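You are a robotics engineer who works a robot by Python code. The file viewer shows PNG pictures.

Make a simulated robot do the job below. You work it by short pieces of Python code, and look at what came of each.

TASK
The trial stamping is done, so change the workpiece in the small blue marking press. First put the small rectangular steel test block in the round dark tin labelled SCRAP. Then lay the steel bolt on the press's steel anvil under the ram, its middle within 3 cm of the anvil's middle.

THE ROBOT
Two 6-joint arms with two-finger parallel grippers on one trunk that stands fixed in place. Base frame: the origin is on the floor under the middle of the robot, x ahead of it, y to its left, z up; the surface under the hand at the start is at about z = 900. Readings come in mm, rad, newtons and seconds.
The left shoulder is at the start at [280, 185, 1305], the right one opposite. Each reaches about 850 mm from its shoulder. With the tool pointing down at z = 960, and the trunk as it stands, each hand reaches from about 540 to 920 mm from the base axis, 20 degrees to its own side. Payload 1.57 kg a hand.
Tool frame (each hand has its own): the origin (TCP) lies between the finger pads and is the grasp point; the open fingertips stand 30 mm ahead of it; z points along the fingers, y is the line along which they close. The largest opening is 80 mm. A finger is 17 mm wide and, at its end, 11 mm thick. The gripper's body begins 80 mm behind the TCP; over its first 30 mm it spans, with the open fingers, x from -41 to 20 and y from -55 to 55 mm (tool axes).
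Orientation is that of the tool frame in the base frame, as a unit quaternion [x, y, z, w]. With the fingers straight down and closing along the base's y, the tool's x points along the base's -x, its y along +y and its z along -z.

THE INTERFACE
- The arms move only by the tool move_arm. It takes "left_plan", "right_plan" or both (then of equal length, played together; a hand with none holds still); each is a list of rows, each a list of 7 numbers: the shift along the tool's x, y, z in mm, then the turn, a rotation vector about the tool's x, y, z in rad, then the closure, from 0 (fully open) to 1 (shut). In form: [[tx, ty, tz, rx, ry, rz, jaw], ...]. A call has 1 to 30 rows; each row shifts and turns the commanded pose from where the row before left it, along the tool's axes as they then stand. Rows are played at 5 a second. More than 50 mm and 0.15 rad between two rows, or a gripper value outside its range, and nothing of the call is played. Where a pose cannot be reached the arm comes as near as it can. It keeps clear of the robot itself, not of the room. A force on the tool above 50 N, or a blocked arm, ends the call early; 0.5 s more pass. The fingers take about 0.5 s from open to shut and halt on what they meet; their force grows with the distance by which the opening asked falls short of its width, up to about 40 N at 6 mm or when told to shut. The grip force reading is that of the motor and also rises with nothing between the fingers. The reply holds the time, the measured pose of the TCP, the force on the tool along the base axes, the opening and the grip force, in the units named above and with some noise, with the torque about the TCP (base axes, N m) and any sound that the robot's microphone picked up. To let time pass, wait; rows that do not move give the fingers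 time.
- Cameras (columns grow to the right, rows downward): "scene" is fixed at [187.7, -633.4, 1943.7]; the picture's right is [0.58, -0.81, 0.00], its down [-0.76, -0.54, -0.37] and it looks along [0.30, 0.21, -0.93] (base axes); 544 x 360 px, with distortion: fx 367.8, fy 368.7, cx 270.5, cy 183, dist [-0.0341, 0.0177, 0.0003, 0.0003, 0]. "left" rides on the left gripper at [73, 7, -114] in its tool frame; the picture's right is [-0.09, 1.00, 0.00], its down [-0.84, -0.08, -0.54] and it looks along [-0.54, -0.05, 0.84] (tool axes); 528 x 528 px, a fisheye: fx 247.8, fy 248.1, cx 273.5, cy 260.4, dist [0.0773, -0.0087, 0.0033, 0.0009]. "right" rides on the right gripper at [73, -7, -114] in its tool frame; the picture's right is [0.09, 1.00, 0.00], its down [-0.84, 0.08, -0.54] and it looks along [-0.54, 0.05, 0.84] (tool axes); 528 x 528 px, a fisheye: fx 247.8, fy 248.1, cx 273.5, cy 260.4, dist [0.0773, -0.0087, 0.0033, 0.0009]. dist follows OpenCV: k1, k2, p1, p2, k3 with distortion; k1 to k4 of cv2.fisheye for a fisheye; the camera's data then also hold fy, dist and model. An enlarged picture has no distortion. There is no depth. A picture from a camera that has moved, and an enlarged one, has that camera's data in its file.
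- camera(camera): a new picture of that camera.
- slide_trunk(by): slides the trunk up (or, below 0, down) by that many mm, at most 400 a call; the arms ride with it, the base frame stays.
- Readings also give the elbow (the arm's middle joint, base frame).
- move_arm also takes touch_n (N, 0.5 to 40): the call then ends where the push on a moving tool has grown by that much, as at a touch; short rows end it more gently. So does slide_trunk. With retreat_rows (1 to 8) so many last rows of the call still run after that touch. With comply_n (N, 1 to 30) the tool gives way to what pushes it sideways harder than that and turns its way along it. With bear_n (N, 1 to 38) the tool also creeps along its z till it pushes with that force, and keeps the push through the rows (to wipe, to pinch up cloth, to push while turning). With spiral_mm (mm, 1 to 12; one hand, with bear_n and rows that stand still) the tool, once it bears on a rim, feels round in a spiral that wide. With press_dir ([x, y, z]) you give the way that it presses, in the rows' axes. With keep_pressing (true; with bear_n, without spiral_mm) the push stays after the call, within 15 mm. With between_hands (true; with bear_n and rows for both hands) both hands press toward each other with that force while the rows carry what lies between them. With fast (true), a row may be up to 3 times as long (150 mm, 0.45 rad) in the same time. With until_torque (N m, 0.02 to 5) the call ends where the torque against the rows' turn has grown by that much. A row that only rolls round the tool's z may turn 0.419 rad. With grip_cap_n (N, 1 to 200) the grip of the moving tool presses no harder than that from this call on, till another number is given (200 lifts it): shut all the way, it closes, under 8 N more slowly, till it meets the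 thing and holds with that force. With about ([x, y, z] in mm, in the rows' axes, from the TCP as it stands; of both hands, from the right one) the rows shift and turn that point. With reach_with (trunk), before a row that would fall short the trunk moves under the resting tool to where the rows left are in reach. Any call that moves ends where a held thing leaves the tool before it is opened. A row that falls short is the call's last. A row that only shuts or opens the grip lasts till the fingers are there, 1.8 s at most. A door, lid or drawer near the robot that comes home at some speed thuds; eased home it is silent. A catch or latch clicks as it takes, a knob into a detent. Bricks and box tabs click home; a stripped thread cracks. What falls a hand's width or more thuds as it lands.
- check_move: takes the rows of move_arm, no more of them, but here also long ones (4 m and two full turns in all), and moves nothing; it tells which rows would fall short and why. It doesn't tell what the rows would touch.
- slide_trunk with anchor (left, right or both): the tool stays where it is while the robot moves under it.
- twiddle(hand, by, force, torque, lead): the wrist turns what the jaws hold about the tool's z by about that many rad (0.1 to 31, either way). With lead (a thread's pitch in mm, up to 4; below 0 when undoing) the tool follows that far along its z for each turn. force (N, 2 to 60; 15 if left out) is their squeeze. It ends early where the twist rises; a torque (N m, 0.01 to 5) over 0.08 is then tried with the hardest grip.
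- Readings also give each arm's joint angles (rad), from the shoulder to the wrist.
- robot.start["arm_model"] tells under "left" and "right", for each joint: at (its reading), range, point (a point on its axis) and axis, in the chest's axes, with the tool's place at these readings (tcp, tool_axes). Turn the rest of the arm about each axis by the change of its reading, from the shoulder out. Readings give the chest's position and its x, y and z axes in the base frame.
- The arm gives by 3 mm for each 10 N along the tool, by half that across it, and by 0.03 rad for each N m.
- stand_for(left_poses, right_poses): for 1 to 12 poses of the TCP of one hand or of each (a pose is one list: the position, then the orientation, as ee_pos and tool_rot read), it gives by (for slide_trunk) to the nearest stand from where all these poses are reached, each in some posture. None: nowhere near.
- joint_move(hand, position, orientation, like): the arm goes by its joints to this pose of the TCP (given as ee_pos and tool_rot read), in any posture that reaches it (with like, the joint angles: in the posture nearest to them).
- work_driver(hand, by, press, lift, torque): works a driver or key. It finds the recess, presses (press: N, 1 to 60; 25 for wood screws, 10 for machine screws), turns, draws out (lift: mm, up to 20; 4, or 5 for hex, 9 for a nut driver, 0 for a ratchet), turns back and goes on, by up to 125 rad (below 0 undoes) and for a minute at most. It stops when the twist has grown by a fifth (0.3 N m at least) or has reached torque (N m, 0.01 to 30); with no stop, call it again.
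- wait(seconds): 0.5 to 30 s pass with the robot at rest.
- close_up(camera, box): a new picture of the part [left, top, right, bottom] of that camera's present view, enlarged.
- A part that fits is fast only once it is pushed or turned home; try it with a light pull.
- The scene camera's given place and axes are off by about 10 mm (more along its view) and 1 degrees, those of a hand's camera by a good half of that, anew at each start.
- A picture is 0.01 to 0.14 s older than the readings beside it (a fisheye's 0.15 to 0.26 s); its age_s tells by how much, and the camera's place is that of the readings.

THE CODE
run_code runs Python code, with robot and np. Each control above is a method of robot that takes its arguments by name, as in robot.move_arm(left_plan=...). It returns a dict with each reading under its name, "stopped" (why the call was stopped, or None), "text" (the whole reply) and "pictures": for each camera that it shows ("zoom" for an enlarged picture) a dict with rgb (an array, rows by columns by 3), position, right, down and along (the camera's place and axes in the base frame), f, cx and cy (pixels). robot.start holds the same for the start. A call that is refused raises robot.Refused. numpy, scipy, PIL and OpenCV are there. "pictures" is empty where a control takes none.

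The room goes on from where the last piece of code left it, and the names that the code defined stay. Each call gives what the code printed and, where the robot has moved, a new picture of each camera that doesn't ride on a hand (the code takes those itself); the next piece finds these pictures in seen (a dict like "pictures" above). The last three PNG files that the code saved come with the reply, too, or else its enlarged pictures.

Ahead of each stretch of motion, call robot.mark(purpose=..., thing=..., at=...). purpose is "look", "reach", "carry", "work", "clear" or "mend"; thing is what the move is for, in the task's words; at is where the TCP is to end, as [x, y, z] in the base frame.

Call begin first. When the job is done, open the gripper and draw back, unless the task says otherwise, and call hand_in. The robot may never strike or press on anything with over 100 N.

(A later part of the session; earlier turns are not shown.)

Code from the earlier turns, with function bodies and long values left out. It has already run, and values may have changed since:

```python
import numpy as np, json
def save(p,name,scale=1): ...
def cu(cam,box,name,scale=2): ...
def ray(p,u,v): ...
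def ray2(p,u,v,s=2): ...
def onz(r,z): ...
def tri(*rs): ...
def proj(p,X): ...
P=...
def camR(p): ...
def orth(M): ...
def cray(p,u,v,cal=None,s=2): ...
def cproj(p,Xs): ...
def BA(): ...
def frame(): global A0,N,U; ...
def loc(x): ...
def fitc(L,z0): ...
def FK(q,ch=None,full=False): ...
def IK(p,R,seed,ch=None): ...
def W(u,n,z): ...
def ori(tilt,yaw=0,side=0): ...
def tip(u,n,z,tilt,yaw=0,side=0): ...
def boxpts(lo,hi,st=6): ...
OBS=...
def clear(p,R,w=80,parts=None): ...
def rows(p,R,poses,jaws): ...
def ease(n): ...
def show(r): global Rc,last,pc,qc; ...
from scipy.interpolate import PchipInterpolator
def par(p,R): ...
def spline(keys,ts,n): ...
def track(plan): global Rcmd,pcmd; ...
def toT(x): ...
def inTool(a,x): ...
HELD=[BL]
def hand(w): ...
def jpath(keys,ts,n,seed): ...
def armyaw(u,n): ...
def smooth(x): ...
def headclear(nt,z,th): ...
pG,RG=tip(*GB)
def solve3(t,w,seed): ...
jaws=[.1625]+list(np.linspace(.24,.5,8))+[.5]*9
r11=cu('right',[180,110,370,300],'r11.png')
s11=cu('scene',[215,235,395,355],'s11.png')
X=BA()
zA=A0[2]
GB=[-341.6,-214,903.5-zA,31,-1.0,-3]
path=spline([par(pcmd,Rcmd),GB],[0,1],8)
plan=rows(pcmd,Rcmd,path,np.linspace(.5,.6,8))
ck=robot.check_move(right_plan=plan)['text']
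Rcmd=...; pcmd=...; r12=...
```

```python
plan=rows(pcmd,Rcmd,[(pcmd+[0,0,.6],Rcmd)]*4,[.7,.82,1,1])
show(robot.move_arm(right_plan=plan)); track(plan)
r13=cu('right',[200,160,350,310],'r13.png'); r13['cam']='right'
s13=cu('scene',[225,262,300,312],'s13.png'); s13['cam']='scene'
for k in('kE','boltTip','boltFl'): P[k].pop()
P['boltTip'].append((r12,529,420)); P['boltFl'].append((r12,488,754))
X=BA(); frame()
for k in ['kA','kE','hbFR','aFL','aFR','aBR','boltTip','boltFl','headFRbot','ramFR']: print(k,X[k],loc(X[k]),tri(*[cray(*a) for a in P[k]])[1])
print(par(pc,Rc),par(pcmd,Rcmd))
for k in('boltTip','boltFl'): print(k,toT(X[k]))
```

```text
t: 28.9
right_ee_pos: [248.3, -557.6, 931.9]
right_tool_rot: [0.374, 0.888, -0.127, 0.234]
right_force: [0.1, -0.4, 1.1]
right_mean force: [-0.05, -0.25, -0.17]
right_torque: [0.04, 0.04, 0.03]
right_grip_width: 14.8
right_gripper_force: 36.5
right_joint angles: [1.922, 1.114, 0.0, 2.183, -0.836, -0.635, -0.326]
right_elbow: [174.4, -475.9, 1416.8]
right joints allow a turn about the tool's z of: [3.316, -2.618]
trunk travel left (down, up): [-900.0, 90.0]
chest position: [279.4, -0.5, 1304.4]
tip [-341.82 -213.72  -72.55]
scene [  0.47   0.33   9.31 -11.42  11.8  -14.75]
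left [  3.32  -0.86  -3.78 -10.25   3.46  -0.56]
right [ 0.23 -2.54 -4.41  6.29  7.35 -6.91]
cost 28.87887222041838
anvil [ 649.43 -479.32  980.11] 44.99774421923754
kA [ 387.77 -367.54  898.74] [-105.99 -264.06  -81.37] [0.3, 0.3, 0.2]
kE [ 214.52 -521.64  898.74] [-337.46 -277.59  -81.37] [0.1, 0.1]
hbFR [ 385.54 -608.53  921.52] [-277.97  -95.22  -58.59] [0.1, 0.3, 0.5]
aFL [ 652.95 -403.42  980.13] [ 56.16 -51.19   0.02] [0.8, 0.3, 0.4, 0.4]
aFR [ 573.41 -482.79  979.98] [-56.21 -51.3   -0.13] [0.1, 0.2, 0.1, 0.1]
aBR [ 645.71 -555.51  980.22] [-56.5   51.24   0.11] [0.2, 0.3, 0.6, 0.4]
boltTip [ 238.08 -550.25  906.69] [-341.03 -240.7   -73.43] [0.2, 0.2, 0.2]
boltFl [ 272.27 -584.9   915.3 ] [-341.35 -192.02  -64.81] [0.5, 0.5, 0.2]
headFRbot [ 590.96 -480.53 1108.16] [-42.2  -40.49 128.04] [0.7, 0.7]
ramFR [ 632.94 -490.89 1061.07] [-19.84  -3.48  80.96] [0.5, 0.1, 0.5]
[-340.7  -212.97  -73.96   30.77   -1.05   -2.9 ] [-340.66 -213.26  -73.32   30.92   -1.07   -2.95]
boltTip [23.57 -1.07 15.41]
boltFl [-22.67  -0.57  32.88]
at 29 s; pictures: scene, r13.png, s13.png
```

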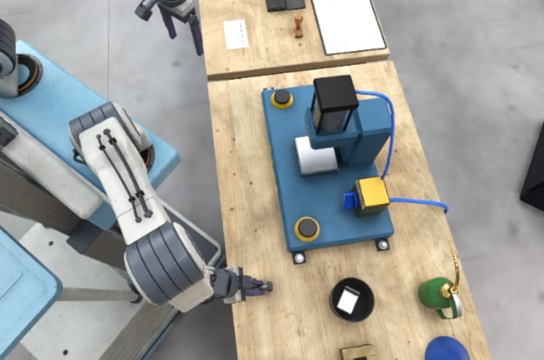

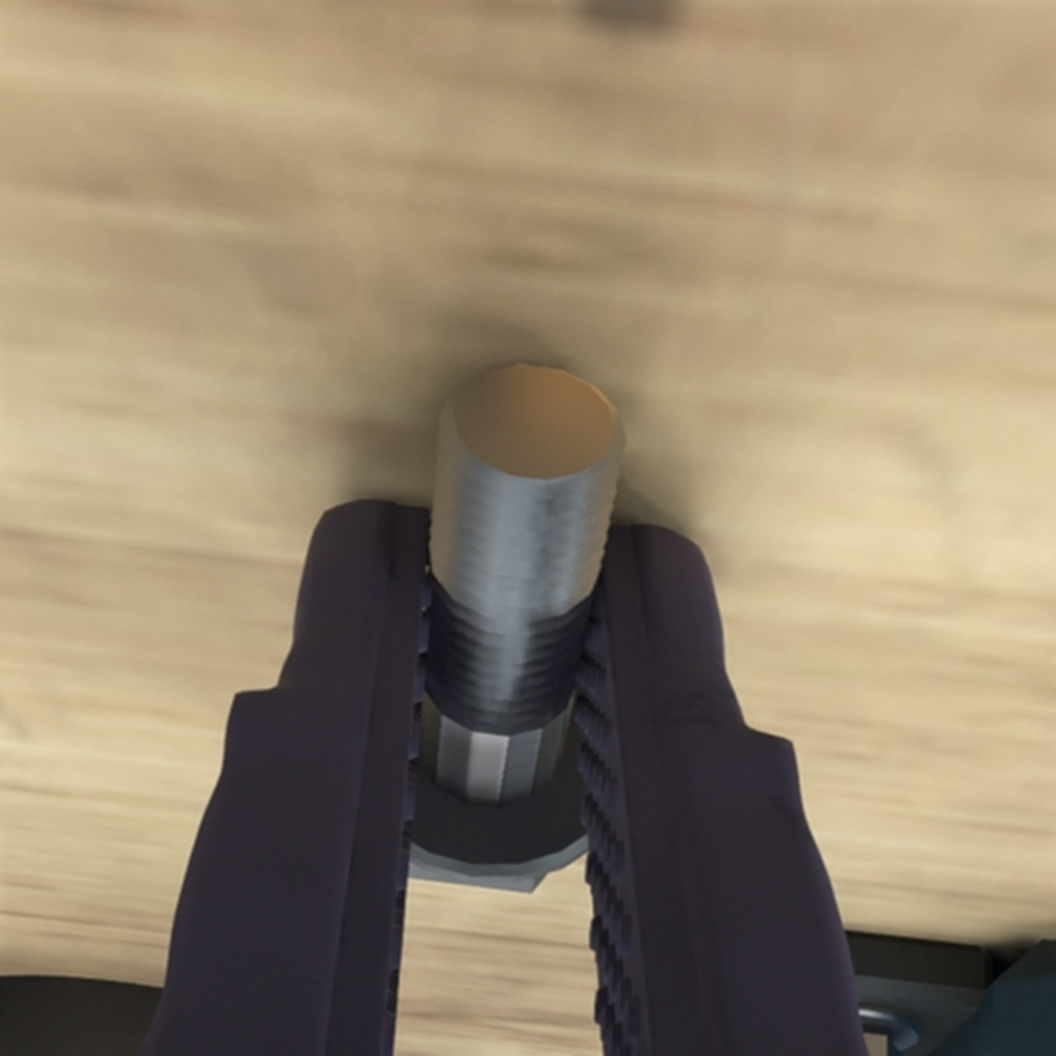

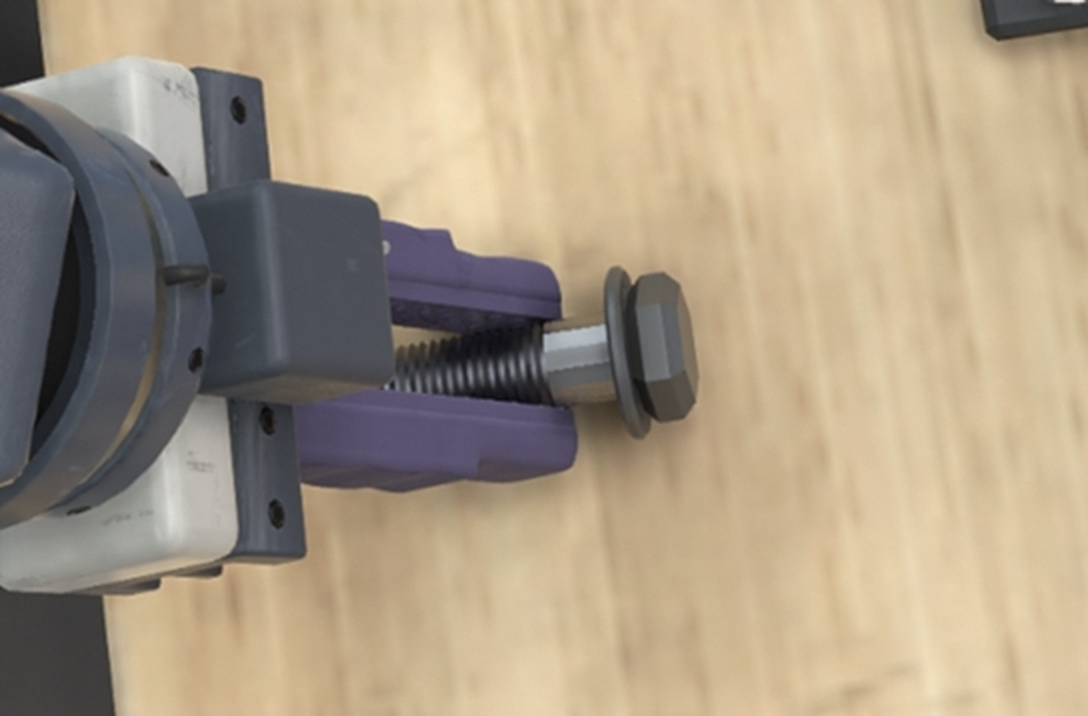

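```python
bt,bf=toT(X['boltTip']),toT(X['boltFl']); bt[1]=bf[1]=0; ax=(bf-bt)/np.linalg.norm(bf-bt); e1=np.array([0,1.,0]); e2=np.cross(ax,e1)
BP=np.array([c+r*(np.cos(a)*e1+np.sin(a)*e2) for c,r in[(bt,7.6),(bf,16.4),(bf+13*ax,12)] for a in np.arange(0,6.28,.3927)]); HELD[:]=[BP]
bmid=bt+31.3*ax
OBS['head']=([-52,-41,127],[52,70,182]); OBS['head2']=([-52,-37,123],[52,70,182]); OBS['head3']=([-52,-33,119],[52,70,182])
keys=[par(pcmd,Rcmd),[-330,-205,-36,30,-1.5,-3],[-235,-150,18,27,-3,-3],[-90,-88,32,31,-2,-3],[-8,-50,24,36,-1,-3],[0,-17,13.5,36.5,-1,-3]]
f=PchipInterpolator([0,.12,.36,.63,.84,1],np.array(keys,float),axis=0)
path=[];q=qc
for s in ease(21):
    k=f(s); p,R=tip(*k); path.append((p,R)); q,e=IK(p,R,q); print(k,q,e,clear(p,R,15)[:3])
plan=rows(pcmd,Rcmd,path,1); print(np.abs(np.array(plan)).max(0)); ck=robot.check_move(right_plan=plan)['text']; print(ck)
p,R=tip(0,-14,8.8,36.5,-1,-3); print(loc(p+R.apply(bmid)),clear(p,R,15))
```

```text
[-339.91 -212.41  -64.21   30.74   -1.15   -2.97] [ 1.92  1.08  0.    2.21 -0.84 -0.63 -0.31] 0.0 [('held-table', 9.3), ('fing-table', 11.0), ('held-base', 88.2)]
[-337.33 -210.37  -53.44   30.5    -1.26   -2.99] [ 1.9   1.04  0.    2.23 -0.84 -0.62 -0.3 ] 0.0 [('held-table', 19.9), ('fing-table', 21.8), ('held-base', 84.9)]
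[-332.79 -207.04  -41.76   30.19   -1.41   -3.  ] [ 1.88  1.    0.    2.26 -0.83 -0.6  -0.28] 0.0 [('held-table', 31.5), ('fing-table', 33.5), ('held-base', 79.3)]
[-325.96 -202.2   -29.85   29.75   -1.62   -3.  ] [ 1.85  0.96  0.    2.29 -0.8  -0.59 -0.26] 0.0 [('held-table', 43.2), ('fing-table', 45.5), ('held-base', 71.7)]
[-312.07 -193.38  -16.64   29.05   -1.97   -3.  ] [ 1.79  0.9   0.    2.34 -0.75 -0.58 -0.25] 0.0 [('held-table', 56.1), ('held-base', 58.3), ('fing-table', 58.8)]
[-291.18 -180.87   -3.09   28.19   -2.4    -3.  ] [ 1.7   0.85  0.    2.39 -0.66 -0.57 -0.24] 0.0 [('held-base', 43.4), ('fing-base', 58.1), ('held-btnR', 64.3)]
[-265.46 -166.21    8.97   27.41   -2.79   -3.  ] [ 1.59  0.8   0.    2.44 -0.55 -0.56 -0.22] 0.0 [('held-base', 36.2), ('held-btnR', 41.4), ('fing-base', 53.1)]
[-238.27 -151.66   17.34   27.01   -3.     -3.  ] [ 1.47  0.76  0.    2.47 -0.45 -0.55 -0.2 ] 0.0 [('held-btnR', 28.0), ('held-base', 38.9), ('fing-btnR', 52.9)]
[-209.66 -138.06   22.18   27.23   -2.94   -3.  ] [ 1.35  0.74  0.    2.49 -0.34 -0.57 -0.19] 0.0 [('held-btnR', 26.1), ('held-base', 43.7), ('fing-btnR', 44.9)]
[-176.64 -123.94   26.39   27.96   -2.75   -3.  ] [ 1.22  0.73  0.    2.52 -0.23 -0.6  -0.16] 0.0 [('held-btnR', 24.5), ('fing-btnR', 41.2), ('held-base', 48.2)]
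[-142.29 -109.91   29.64   29.02   -2.48   -3.  ] [ 1.07  0.73  0.    2.53 -0.12 -0.62 -0.14] 0.0 [('held-btnR', 39.2), ('fing-btnR', 41.7), ('held-base', 51.9)]
[-109.91  -96.6    31.58   30.21   -2.19   -3.  ] [ 0.94  0.73  0.    2.52 -0.02 -0.64 -0.11] 0.0 [('held-anvil', 52.0), ('held-base', 54.3), ('fing-base', 56.3)]
[-82.07 -84.62  31.91  31.35  -1.92  -3.  ] [ 0.83  0.74  0.    2.5   0.07 -0.65 -0.09] 0.0 [('held-anvil', 31.7), ('fing-anvil', 41.6), ('held-base', 54.6)]
[-54.28 -74.24  30.55  32.9   -1.59  -3.  ] [ 0.72  0.76  0.    2.48  0.15 -0.68 -0.07] 0.0 [('held-anvil', 24.4), ('fing-anvil', 34.9), ('held-base', 52.6)]
[-29.58 -64.81  28.19  34.51  -1.26  -3.  ] [ 0.63  0.79  0.    2.46  0.22 -0.7  -0.05] 0.0 [('held-anvil', 22.7), ('fing-anvil', 27.7), ('held-ram', 39.9)]
[-12.91 -55.73  25.55  35.66  -1.04  -3.  ] [ 0.58  0.81  0.    2.42  0.27 -0.71 -0.05] 0.0 [('held-anvil', 20.6), ('fing-anvil', 20.9), ('held-ram', 34.8)]
[ -6.56 -46.64  23.12  36.09  -1.    -3.  ] [ 0.56  0.82  0.    2.39  0.29 -0.7  -0.05] 0.0 [('fing-anvil', 17.2), ('held-anvil', 18.3), ('held-ram', 32.3)]
[ -3.41 -37.9   20.57  36.29  -1.    -3.  ] [ 0.56  0.84  0.    2.36  0.3  -0.68 -0.06] 0.0 [('held-anvil', 14.0), ('fing-anvil', 14.6), ('body-head', 27.6)]
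[ -1.34 -29.89  17.98  36.42  -1.    -3.  ] [ 0.56  0.85  0.    2.32  0.31 -0.67 -0.07] 0.0 [('held-anvil', 8.4), ('fing-anvil', 12.0), ('body-head', 19.9)]
[ -0.28 -22.84  15.57  36.48  -1.    -3.  ] [ 0.56  0.86  0.    2.3   0.32 -0.65 -0.08] 0.0 [('held-anvil', 6.0), ('fing-anvil', 9.6), ('body-head', 13.1)]
[ -0.  -17.   13.5  36.5  -1.   -3. ] [ 0.56  0.87  0.    2.27  0.32 -0.64 -0.09] 0.0 [('held-anvil', 3.9), ('fing-anvil', 7.5), ('body-head', 7.9)]
[18.55 34.79  8.63  0.    0.03  0.01  1.  ]
every row is in reach
[  0.26 -11.5   15.02] [('held-anvil', -0.8), ('fing-anvil', 2.8), ('body-head', 7.2), ('body-head2', 9.1)]
at 29 s; pictures: scene
```

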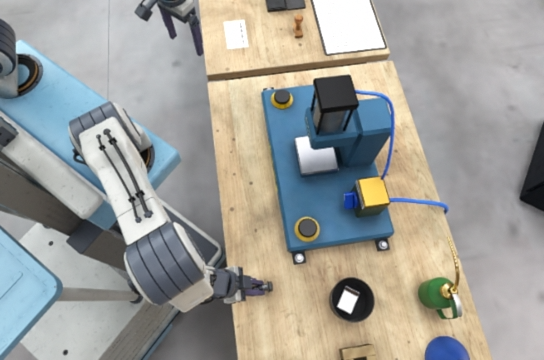

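```python
keys[-1]=[0,-18,15,36.5,-1,-3]
f=PchipInterpolator([0,.12,.36,.63,.84,1],np.array(keys,float),axis=0)
path=[tip(*f(s)) for s in ease(20)]
plan=rows(pcmd,Rcmd,path,1)
robot.mark(purpose='carry',thing='steel bolt',at=[float(v) for v in tip(0,-14,9,36.5,-1,-3)[0]])
show(robot.move_arm(right_plan=plan)); track(plan); print(par(pc,Rc),par(pcmd,Rcmd))
r14=cu('right',[170,140,380,350],'r14.png'); r14['cam']='right'
s14=cu('scene',[265,115,355,185],'s14.png'); s14['cam']='scene'
l14=cu('left',[10,170,125,300],'l14.png'); l14['cam']='left'
```

```text
t: 33.4
right_ee_pos: [624.8, -452.3, 1018.9]
right_tool_rot: [0.368, 0.876, -0.146, 0.276]
right_force: [-0.2, 0.1, -1.7]
right_torque: [0.02, 0.01, 0.0]
right_grip_width: 14.8
right_gripper_force: 36.5
right_joint angles: [0.564, 0.866, 0.0, 2.279, 0.319, -0.639, -0.086]
right_elbow: [511.8, -328.5, 1490.4]
right joints allow a turn about the tool's z of: [2.967, -2.793]
trunk travel left (down, up): [-900.0, 90.0]
chest position: [279.4, -0.5, 1304.4]
tip [ -0.06 -18.81  14.63]
[ -0.06 -18.81  14.63  36.27  -1.14  -3.02] [ -0.  -18.   15.   36.5  -1.   -3. ]
at 33 s; pictures: scene, r14.png, s14.png, l14.png
```

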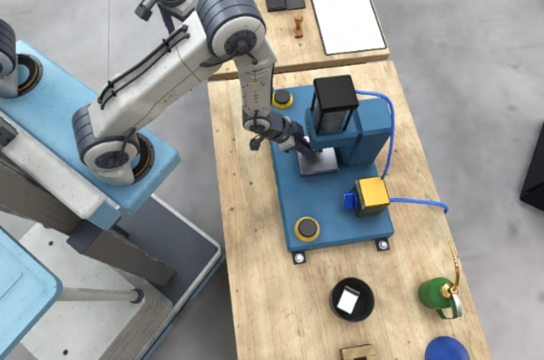

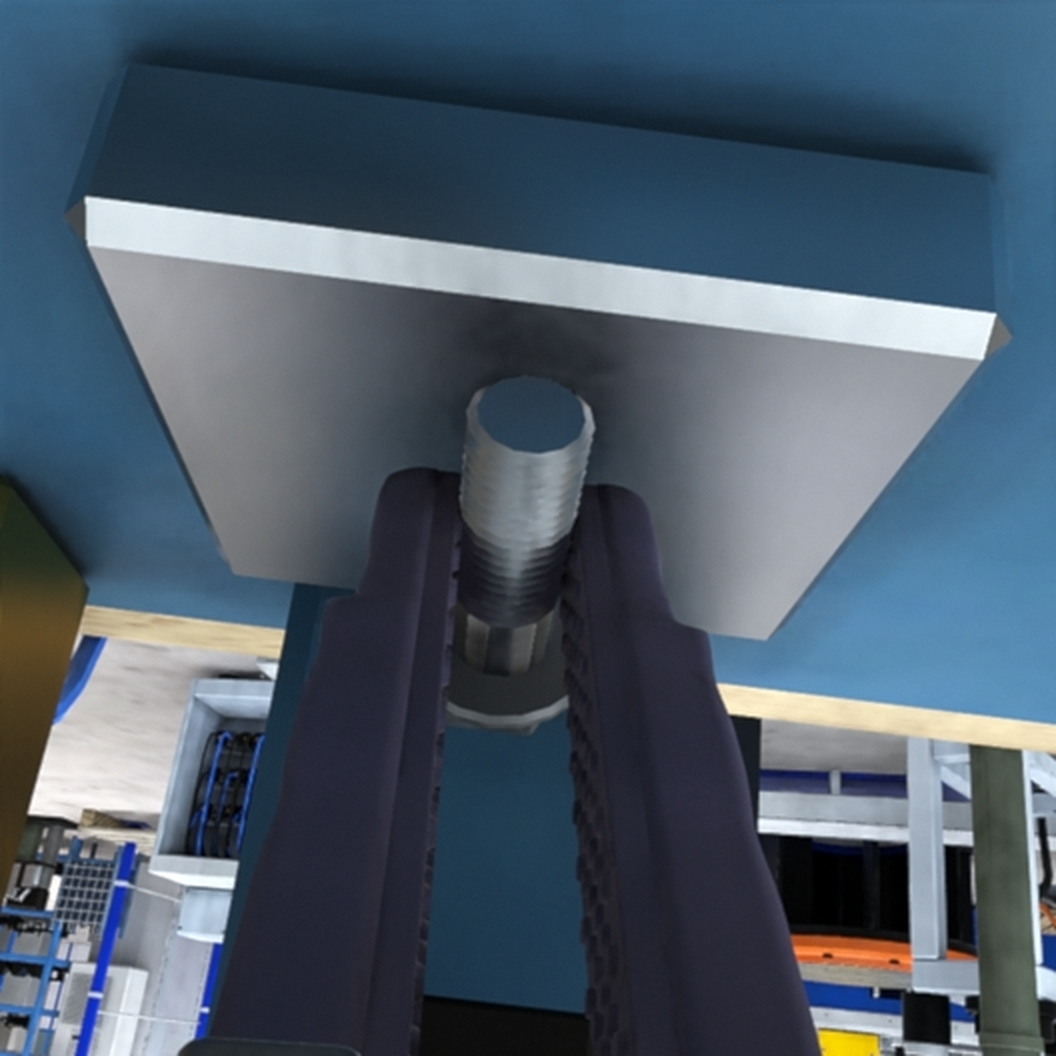

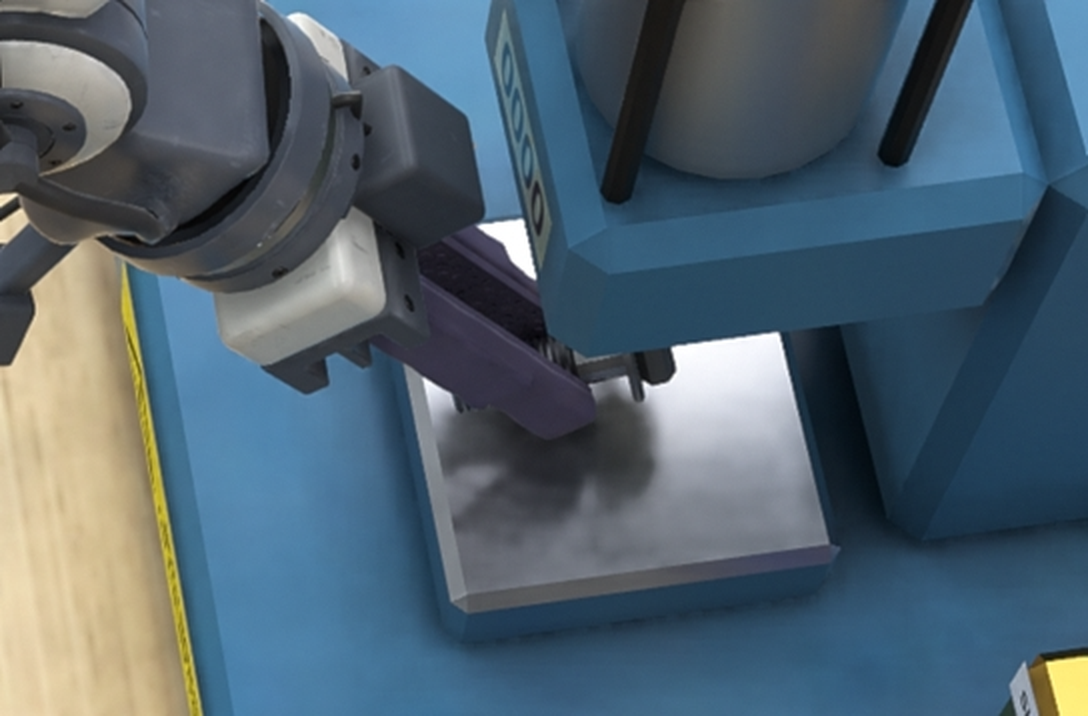

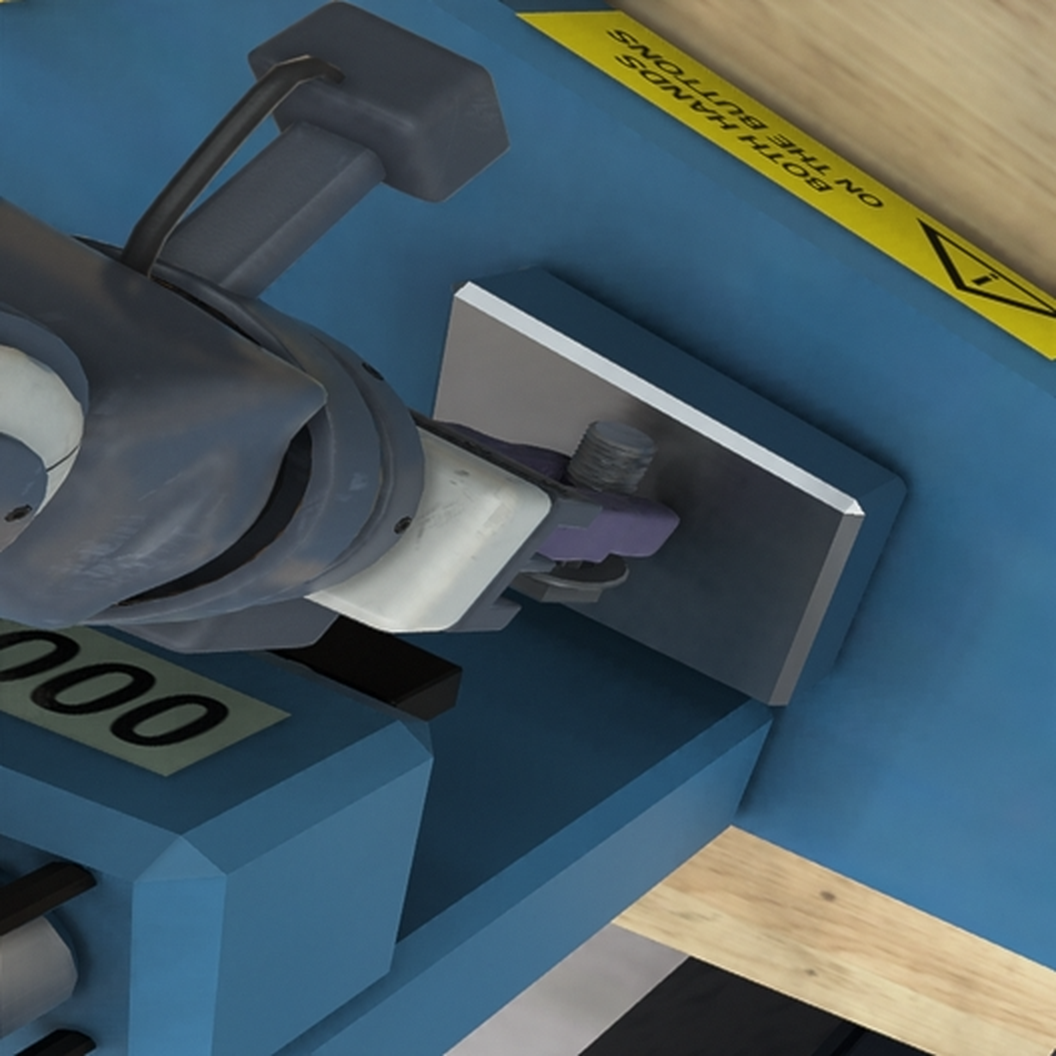

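```python
path=[tip(0,n,z,36.5,-1,-3) for n,z in[(-15,13.2),(-12.8,11.5),(-12.3,10),(-12.3,8.8),(-12.3,7.6),(-12.3,6.6)]]
plan=rows(pcmd,Rcmd,path,1)
r=robot.move_arm(right_plan=plan,touch_n=3); show(r)
if r['stopped'] is None: track(plan)
else: pcmd=pc.copy()
print(par(pc,Rc),par(pcmd,Rcmd))
r15=cu('right',[170,140,380,350],'r15.png'); r15['cam']='right'
s15=cu('scene',[265,115,355,185],'s15.png'); s15['cam']='scene'
l15=cu('left',[45,195,105,265],'l15.png'); l15['cam']='left'
```

```text
t: 35.3
right_ee_pos: [631.0, -457.1, 1012.6]
right_tool_rot: [0.368, 0.876, -0.146, 0.276]
right_force: [-0.1, -0.1, 0.5]
right_torque: [0.01, 0.06, 0.0]
right_grip_width: 14.8
right_gripper_force: 36.9
right_joint angles: [0.565, 0.888, 0.0, 2.248, 0.321, -0.632, -0.091]
right_elbow: [517.0, -333.3, 1483.9]
right joints allow a turn about the tool's z of: [2.967, -2.793]
trunk travel left (down, up): [-900.0, 90.0]
chest position: [279.4, -0.4, 1304.4]
stopped in row 6 (right hand): the force on the tool changed by as much as was asked; the commanded pose now lies on the row's line, as far along as the tool got
tip [  0.93 -11.04   8.33]
[  0.93 -11.04   8.33  36.27  -1.14  -3.02] [  0.98 -10.94   8.4   36.5   -1.    -3.  ]
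at 35 s; pictures: scene, r15.png, s15.png, l15.png
```

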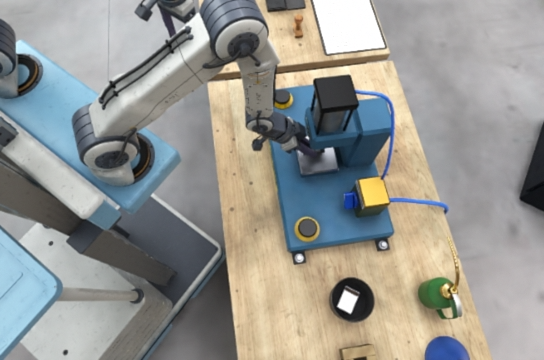

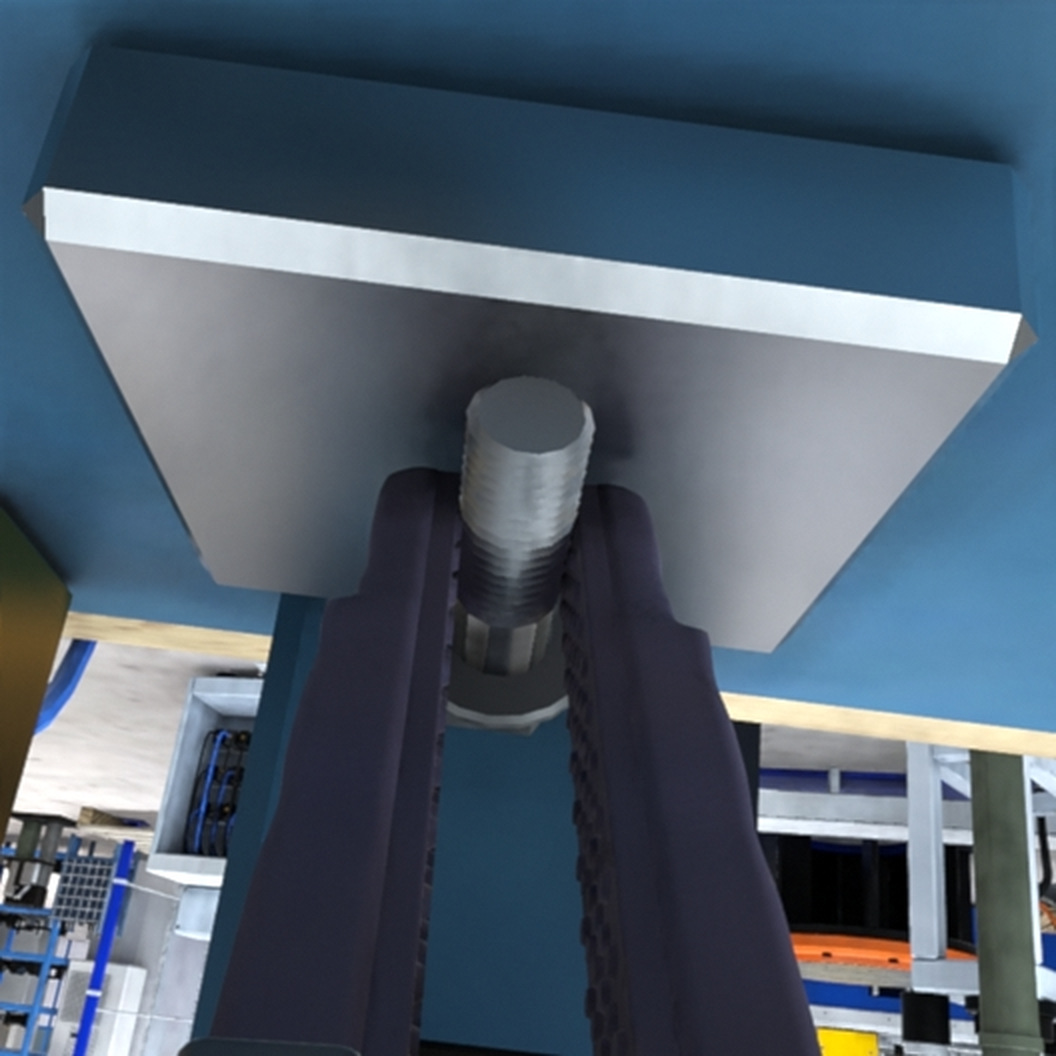

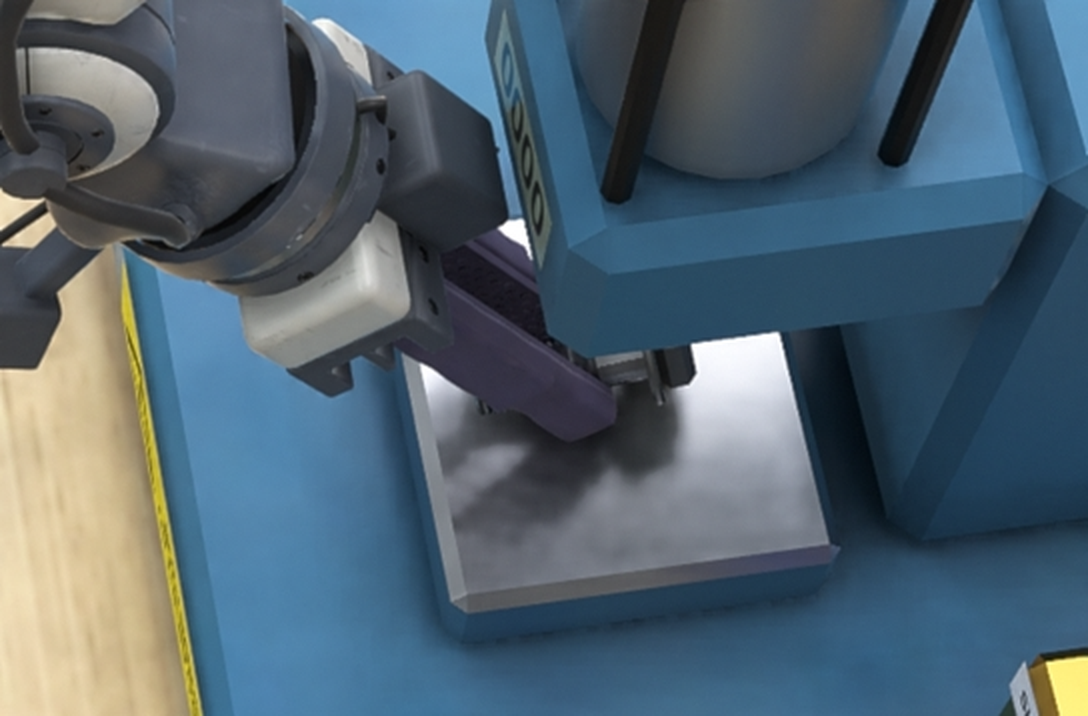

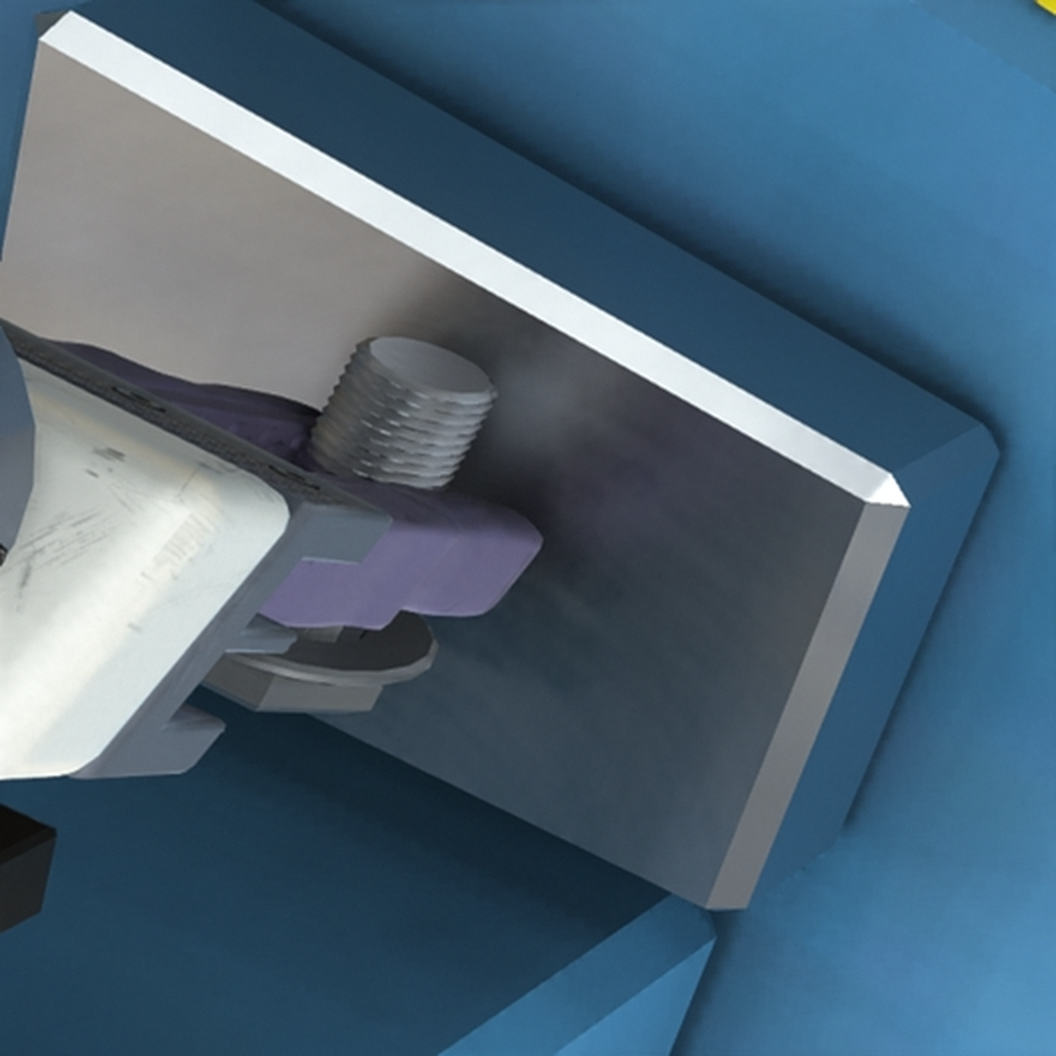

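```python
robot.mark(purpose='clear',thing='steel bolt',at=[float(v) for v in pcmd])
show(robot.move_arm(right_plan=[[0,0,0,0,0,0,j] for j in(.765,.765,.765,.765,.765,.7,.63,.56)]))
r16=cu('right',[170,140,380,350],'r16.png'); r16['cam']='right'
s16=cu('scene',[265,115,355,185],'s16.png'); s16['cam']='scene'
```

```text
t: 37.2
right_ee_pos: [631.2, -457.3, 1012.2]
right_tool_rot: [0.368, 0.875, -0.147, 0.277]
right_force: [-0.7, -0.4, 0.0]
right_mean force: [-0.11, -0.11, 0.09]
right_torque: [-0.02, -0.01, 0.04]
right_grip_width: 34.8
right_gripper_force: 0.1
right_joint angles: [0.565, 0.89, 0.0, 2.246, 0.321, -0.632, -0.091]
right_elbow: [514.0, -334.3, 1484.5]
right joints allow a turn about the tool's z of: [2.967, -2.793]
trunk travel left (down, up): [-900.0, 90.0]
chest position: [279.4, -0.5, 1304.4]
tip [  0.89 -10.68   7.99]
at 37 s; pictures: scene, r16.png, s16.png
```

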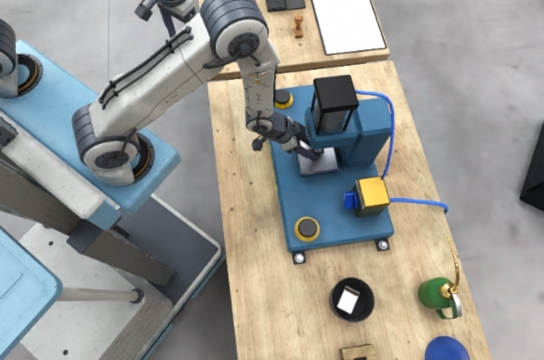

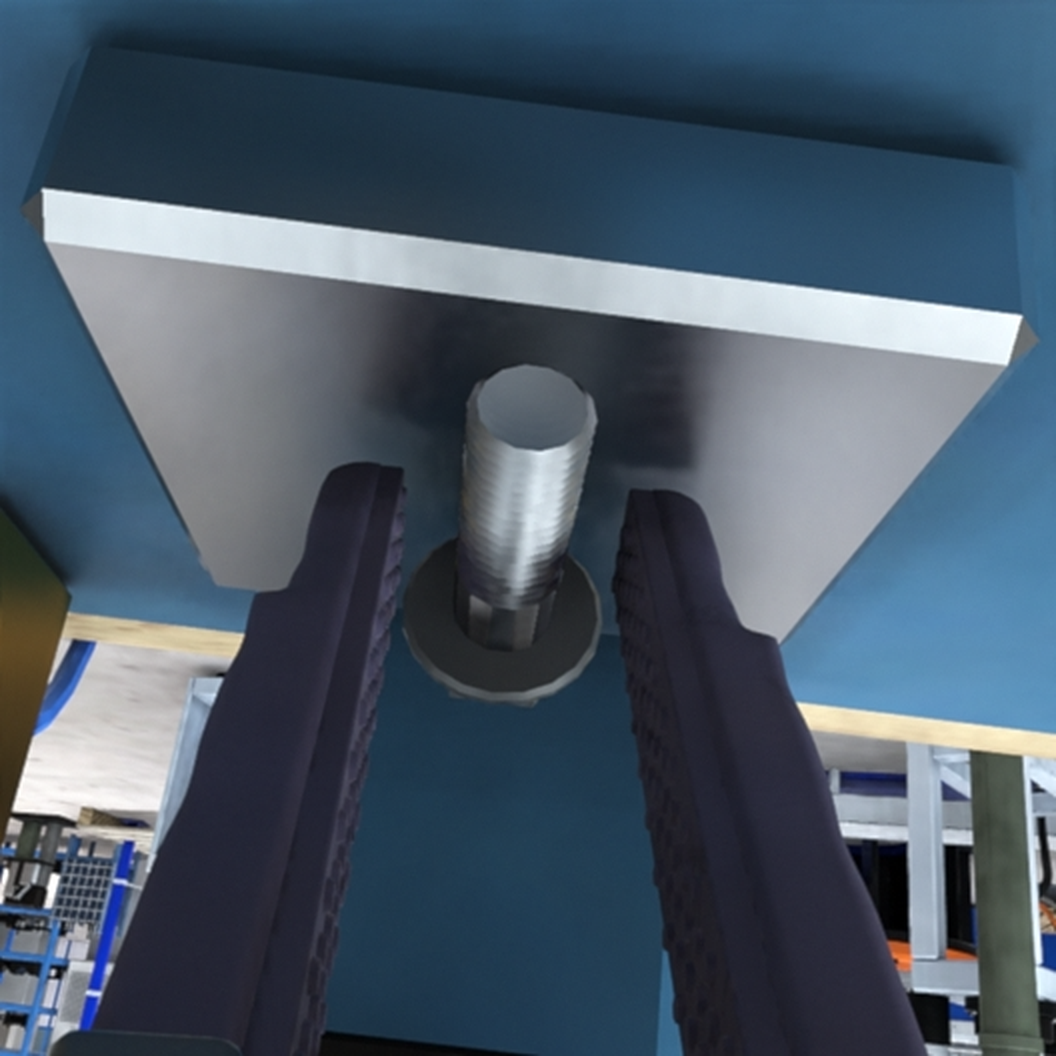

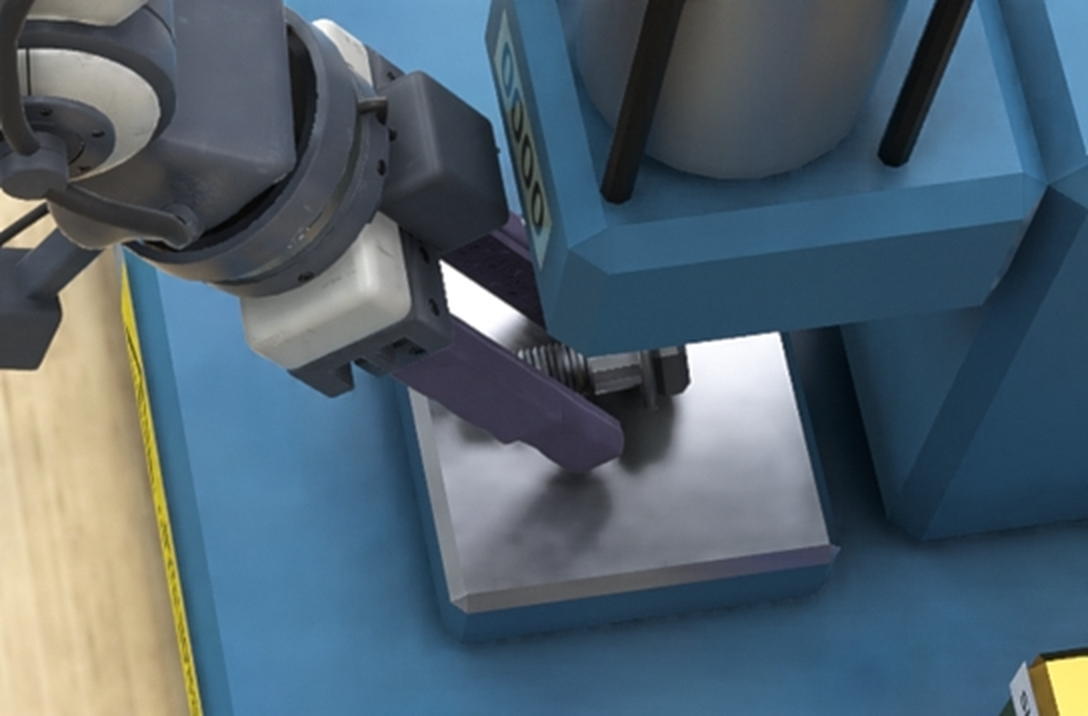

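```python
HELD.clear(); OBS['bolt']=([-8,-42,0],[9,8,25]); OBS['bolth']=([-16,6,0],[17,24,33])
keys=[par(pcmd,Rcmd),[1,-42,30,36,-2,-2],[0,-95,62,25,armyaw(0,-95),0],[0,-175,110,4,armyaw(0,-175),0]]
f=PchipInterpolator([0,.25,.58,1],np.array(keys,float),axis=0)
path=[];q=qc;jaws=np.r_[.5,np.linspace(.42,0,6),np.zeros(5)];cl=[]
for s,j in zip(ease(12),jaws):
    k=f(s); p,R=tip(*k); path.append((p,R)); q,e=IK(p,R,q); c=clear(p,R,80*(1-j)); cl.append((c[0][1],q[3],abs(q[4]))); print(k,q,e,c[:3])
plan=rows(pcmd,Rcmd,path,jaws); ck=robot.check_move(right_plan=plan)['text']; print(ck)
cl=np.array(cl)
if 'every row' in ck and cl[:,0].min()>3 and cl[:,1].max()<2.55 and cl[:,2].max()<.5:
    robot.mark(purpose='clear',thing='steel bolt',at=[float(v) for v in path[-1][0]])
    show(robot.move_arm(right_plan=plan)); track(plan)
    r17=cu('right',[190,220,360,380],'r17.png'); r17['cam']='right'
    s17=cu('scene',[265,115,355,185],'s17.png'); s17['cam']='scene'
    l17=cu('left',[10,175,115,280],'l17.png'); l17['cam']='left'
```

```text
[  0.99 -16.7   12.67  36.48  -1.5   -2.83] [ 0.56  0.87  0.    2.27  0.33 -0.64 -0.08] 0.0 [('fing-anvil', 6.1), ('body-head', 7.5), ('fing-bolt', 9.8)]
[  1.   -24.93  18.51  36.37  -1.86  -2.57] [ 0.55  0.85  0.    2.3   0.33 -0.65 -0.07] 0.0 [('fing-anvil', 11.9), ('fing-bolt', 13.3), ('body-head', 14.2)]
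[  1.   -35.6   25.77  36.16  -1.99  -2.22] [ 0.55  0.82  0.    2.35  0.32 -0.65 -0.05] 0.0 [('fing-bolt', 17.5), ('fing-anvil', 19.3), ('body-head', 24.4)]
[  0.95 -48.63  34.25  35.51  -1.48  -1.73] [ 0.55  0.78  0.    2.4   0.3  -0.65 -0.03] 0.0 [('fing-bolt', 24.0), ('fing-anvil', 28.1), ('body-head', 36.5)]
[  0.58 -64.08  43.66  32.7    2.08  -0.95] [ 0.59  0.71  0.    2.44  0.19 -0.58 -0.03] 0.0 [('fing-bolt', 36.8), ('fing-anvil', 42.1), ('body-head', 46.5)]
[  0.15 -81.24  53.81  28.39   6.61  -0.23] [ 0.63  0.64  0.    2.47  0.06 -0.45 -0.01] 0.0 [('body-head', 50.6), ('fing-bolt', 51.2), ('body-cyl', 51.7)]
[  0.   -99.12  64.48  24.05   8.82   0.  ] [ 0.64  0.56  0.    2.48 -0.   -0.32  0.  ] 0.0 [('body-head', 57.5), ('body-cyl', 57.8), ('fing-head', 58.2)]
[   0.   -117.1    75.29   19.69    9.63    0.  ] [ 0.64  0.49  0.    2.48 -0.02 -0.18  0.01] 0.0 [('body-cyl', 65.9), ('body-head', 66.7), ('fing-head', 67.8)]
[   0.   -134.55   85.77   15.19   10.21    0.  ] [ 0.63  0.44  0.    2.47 -0.12 -0.03  0.1 ] 0.0 [('body-cyl', 73.3), ('back-cyl', 74.4), ('body-head', 76.4)]
[   0.   -150.63   95.41   10.84   10.58    0.  ] [ 0.62  0.39  0.    2.46  0.02  0.1  -0.03] 0.0 [('back-cyl', 78.9), ('body-cyl', 80.1), ('body-head', 85.8)]
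[   0.   -164.43  103.68    7.     10.74    0.  ] [ 0.61  0.36  0.    2.44  0.    0.22 -0.01] 0.0 [('back-cyl', 82.8), ('body-cyl', 86.0), ('body-head', 93.9)]
[   0.   -175.    110.      4.     10.78    0.  ] [ 0.6   0.34  0.    2.43  0.    0.3  -0.  ] 0.0 [('back-cyl', 85.8), ('body-cyl', 90.6), ('body-head', 100.0)]
every row is in reach
t: 40.2
right_ee_pos: [523.7, -353.9, 1120.3]
right_tool_rot: [0.298, 0.954, -0.01, 0.034]
right_force: [0.6, 0.4, 0.4]
right_torque: [0.01, 0.02, -0.04]
right_grip_width: 79.7
right_gripper_force: 0.1
right_joint angles: [0.607, 0.335, 0.0, 2.435, 0.009, 0.302, -0.01]
right_elbow: [397.9, -268.1, 1605.3]
right joints allow a turn about the tool's z of: [2.967, -2.967]
trunk travel left (down, up): [-900.0, 90.0]
chest position: [279.4, -0.5, 1304.4]
tip [   0.19 -175.51  110.26]
at 40 s; pictures: scene, r17.png, s17.png, l17.png
```

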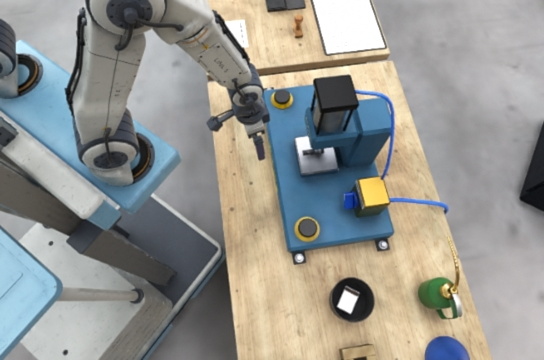

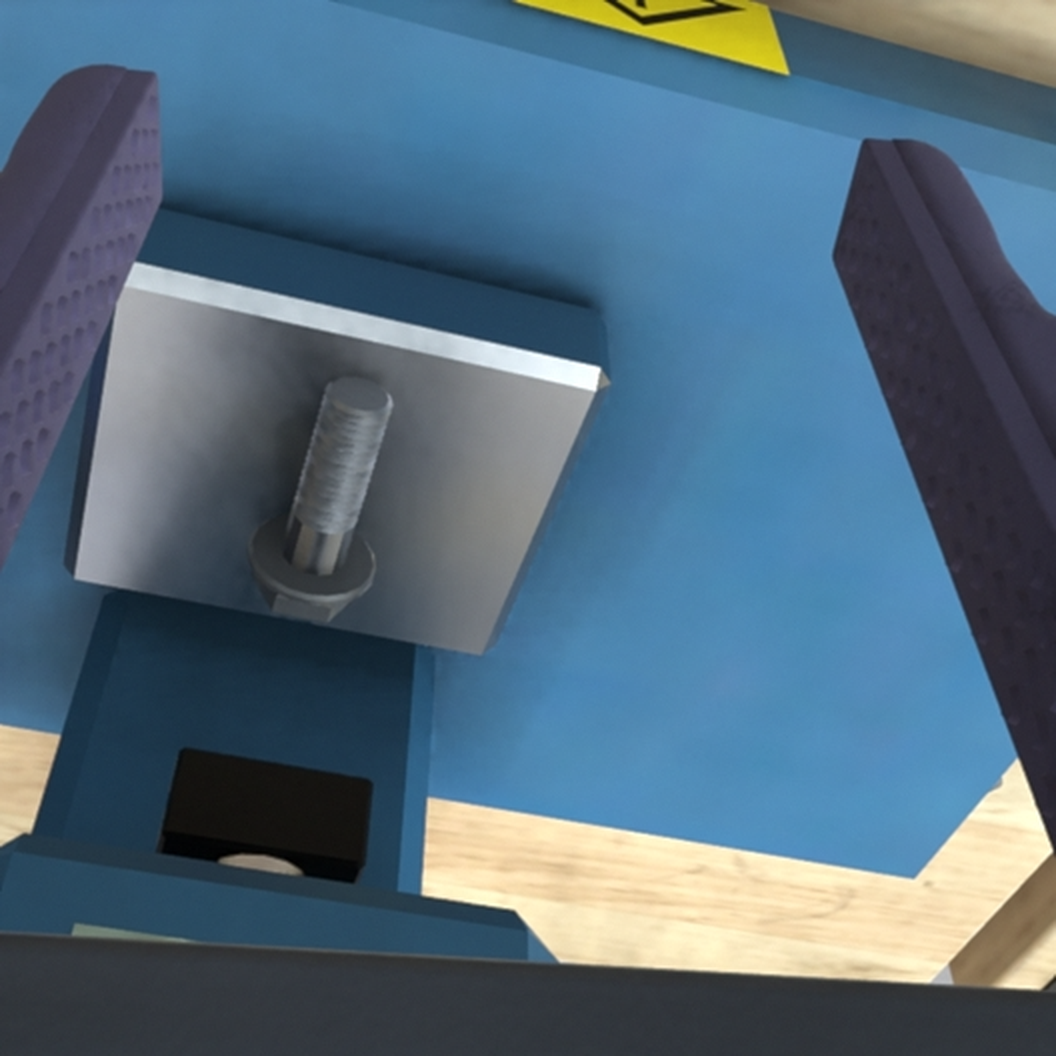

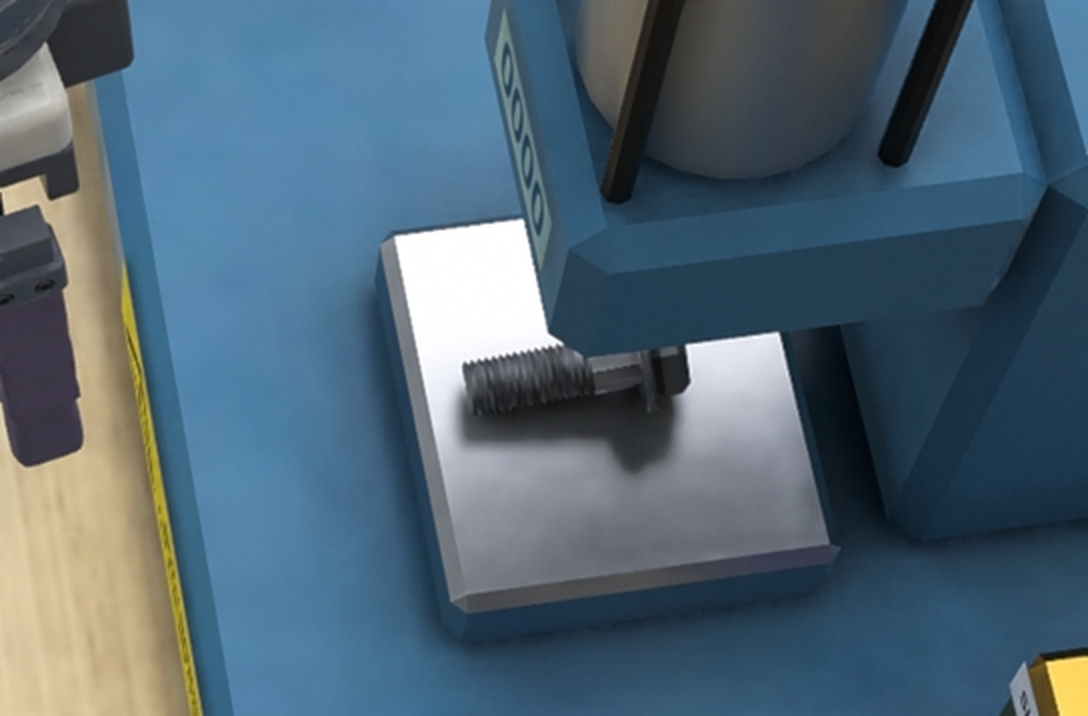

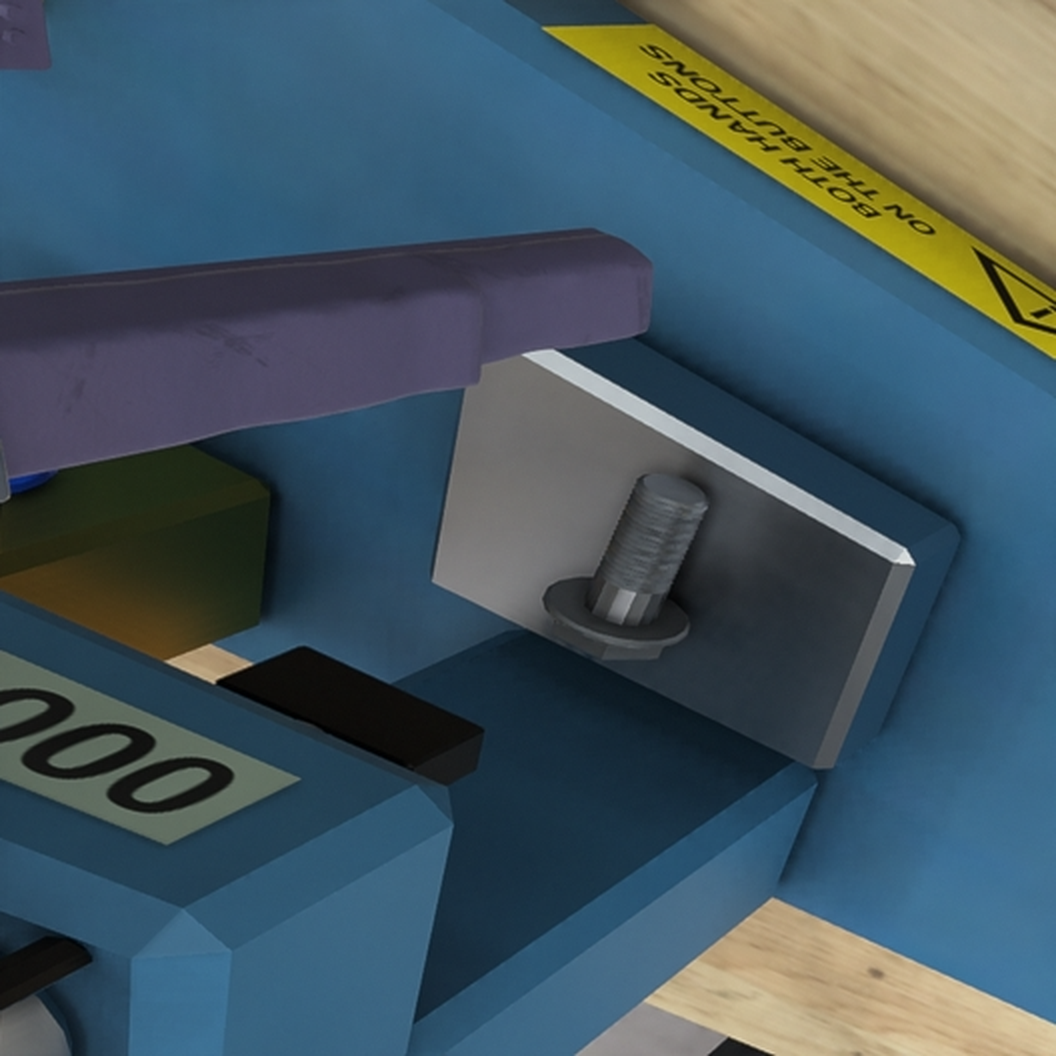

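```python
a,e1_=tri(cray(r17,359,394),cray(l17,674,490),cray(s17,469,390)); b,e2_=tri(cray(r17,312,557),cray(l17,616,610))
m=a+31.3*(b-a)/np.linalg.norm(b-a); print(loc(a),loc(b),loc(m),e1_,e2_)
robot.wait(seconds=2)
s18=cu('scene',[230,80,480,345],'s18.png'); s19=cu('scene',[265,115,355,185],'s19.png')
```

```text
[  1.22 -40.32   6.52] [ 0.24  7.68 14.85] [ 0.59 -9.48 11.87] [0.8, 0.6, 0.3] [0.4, 0.4]
at 42 s; pictures: scene, s18.png, s19.png
```

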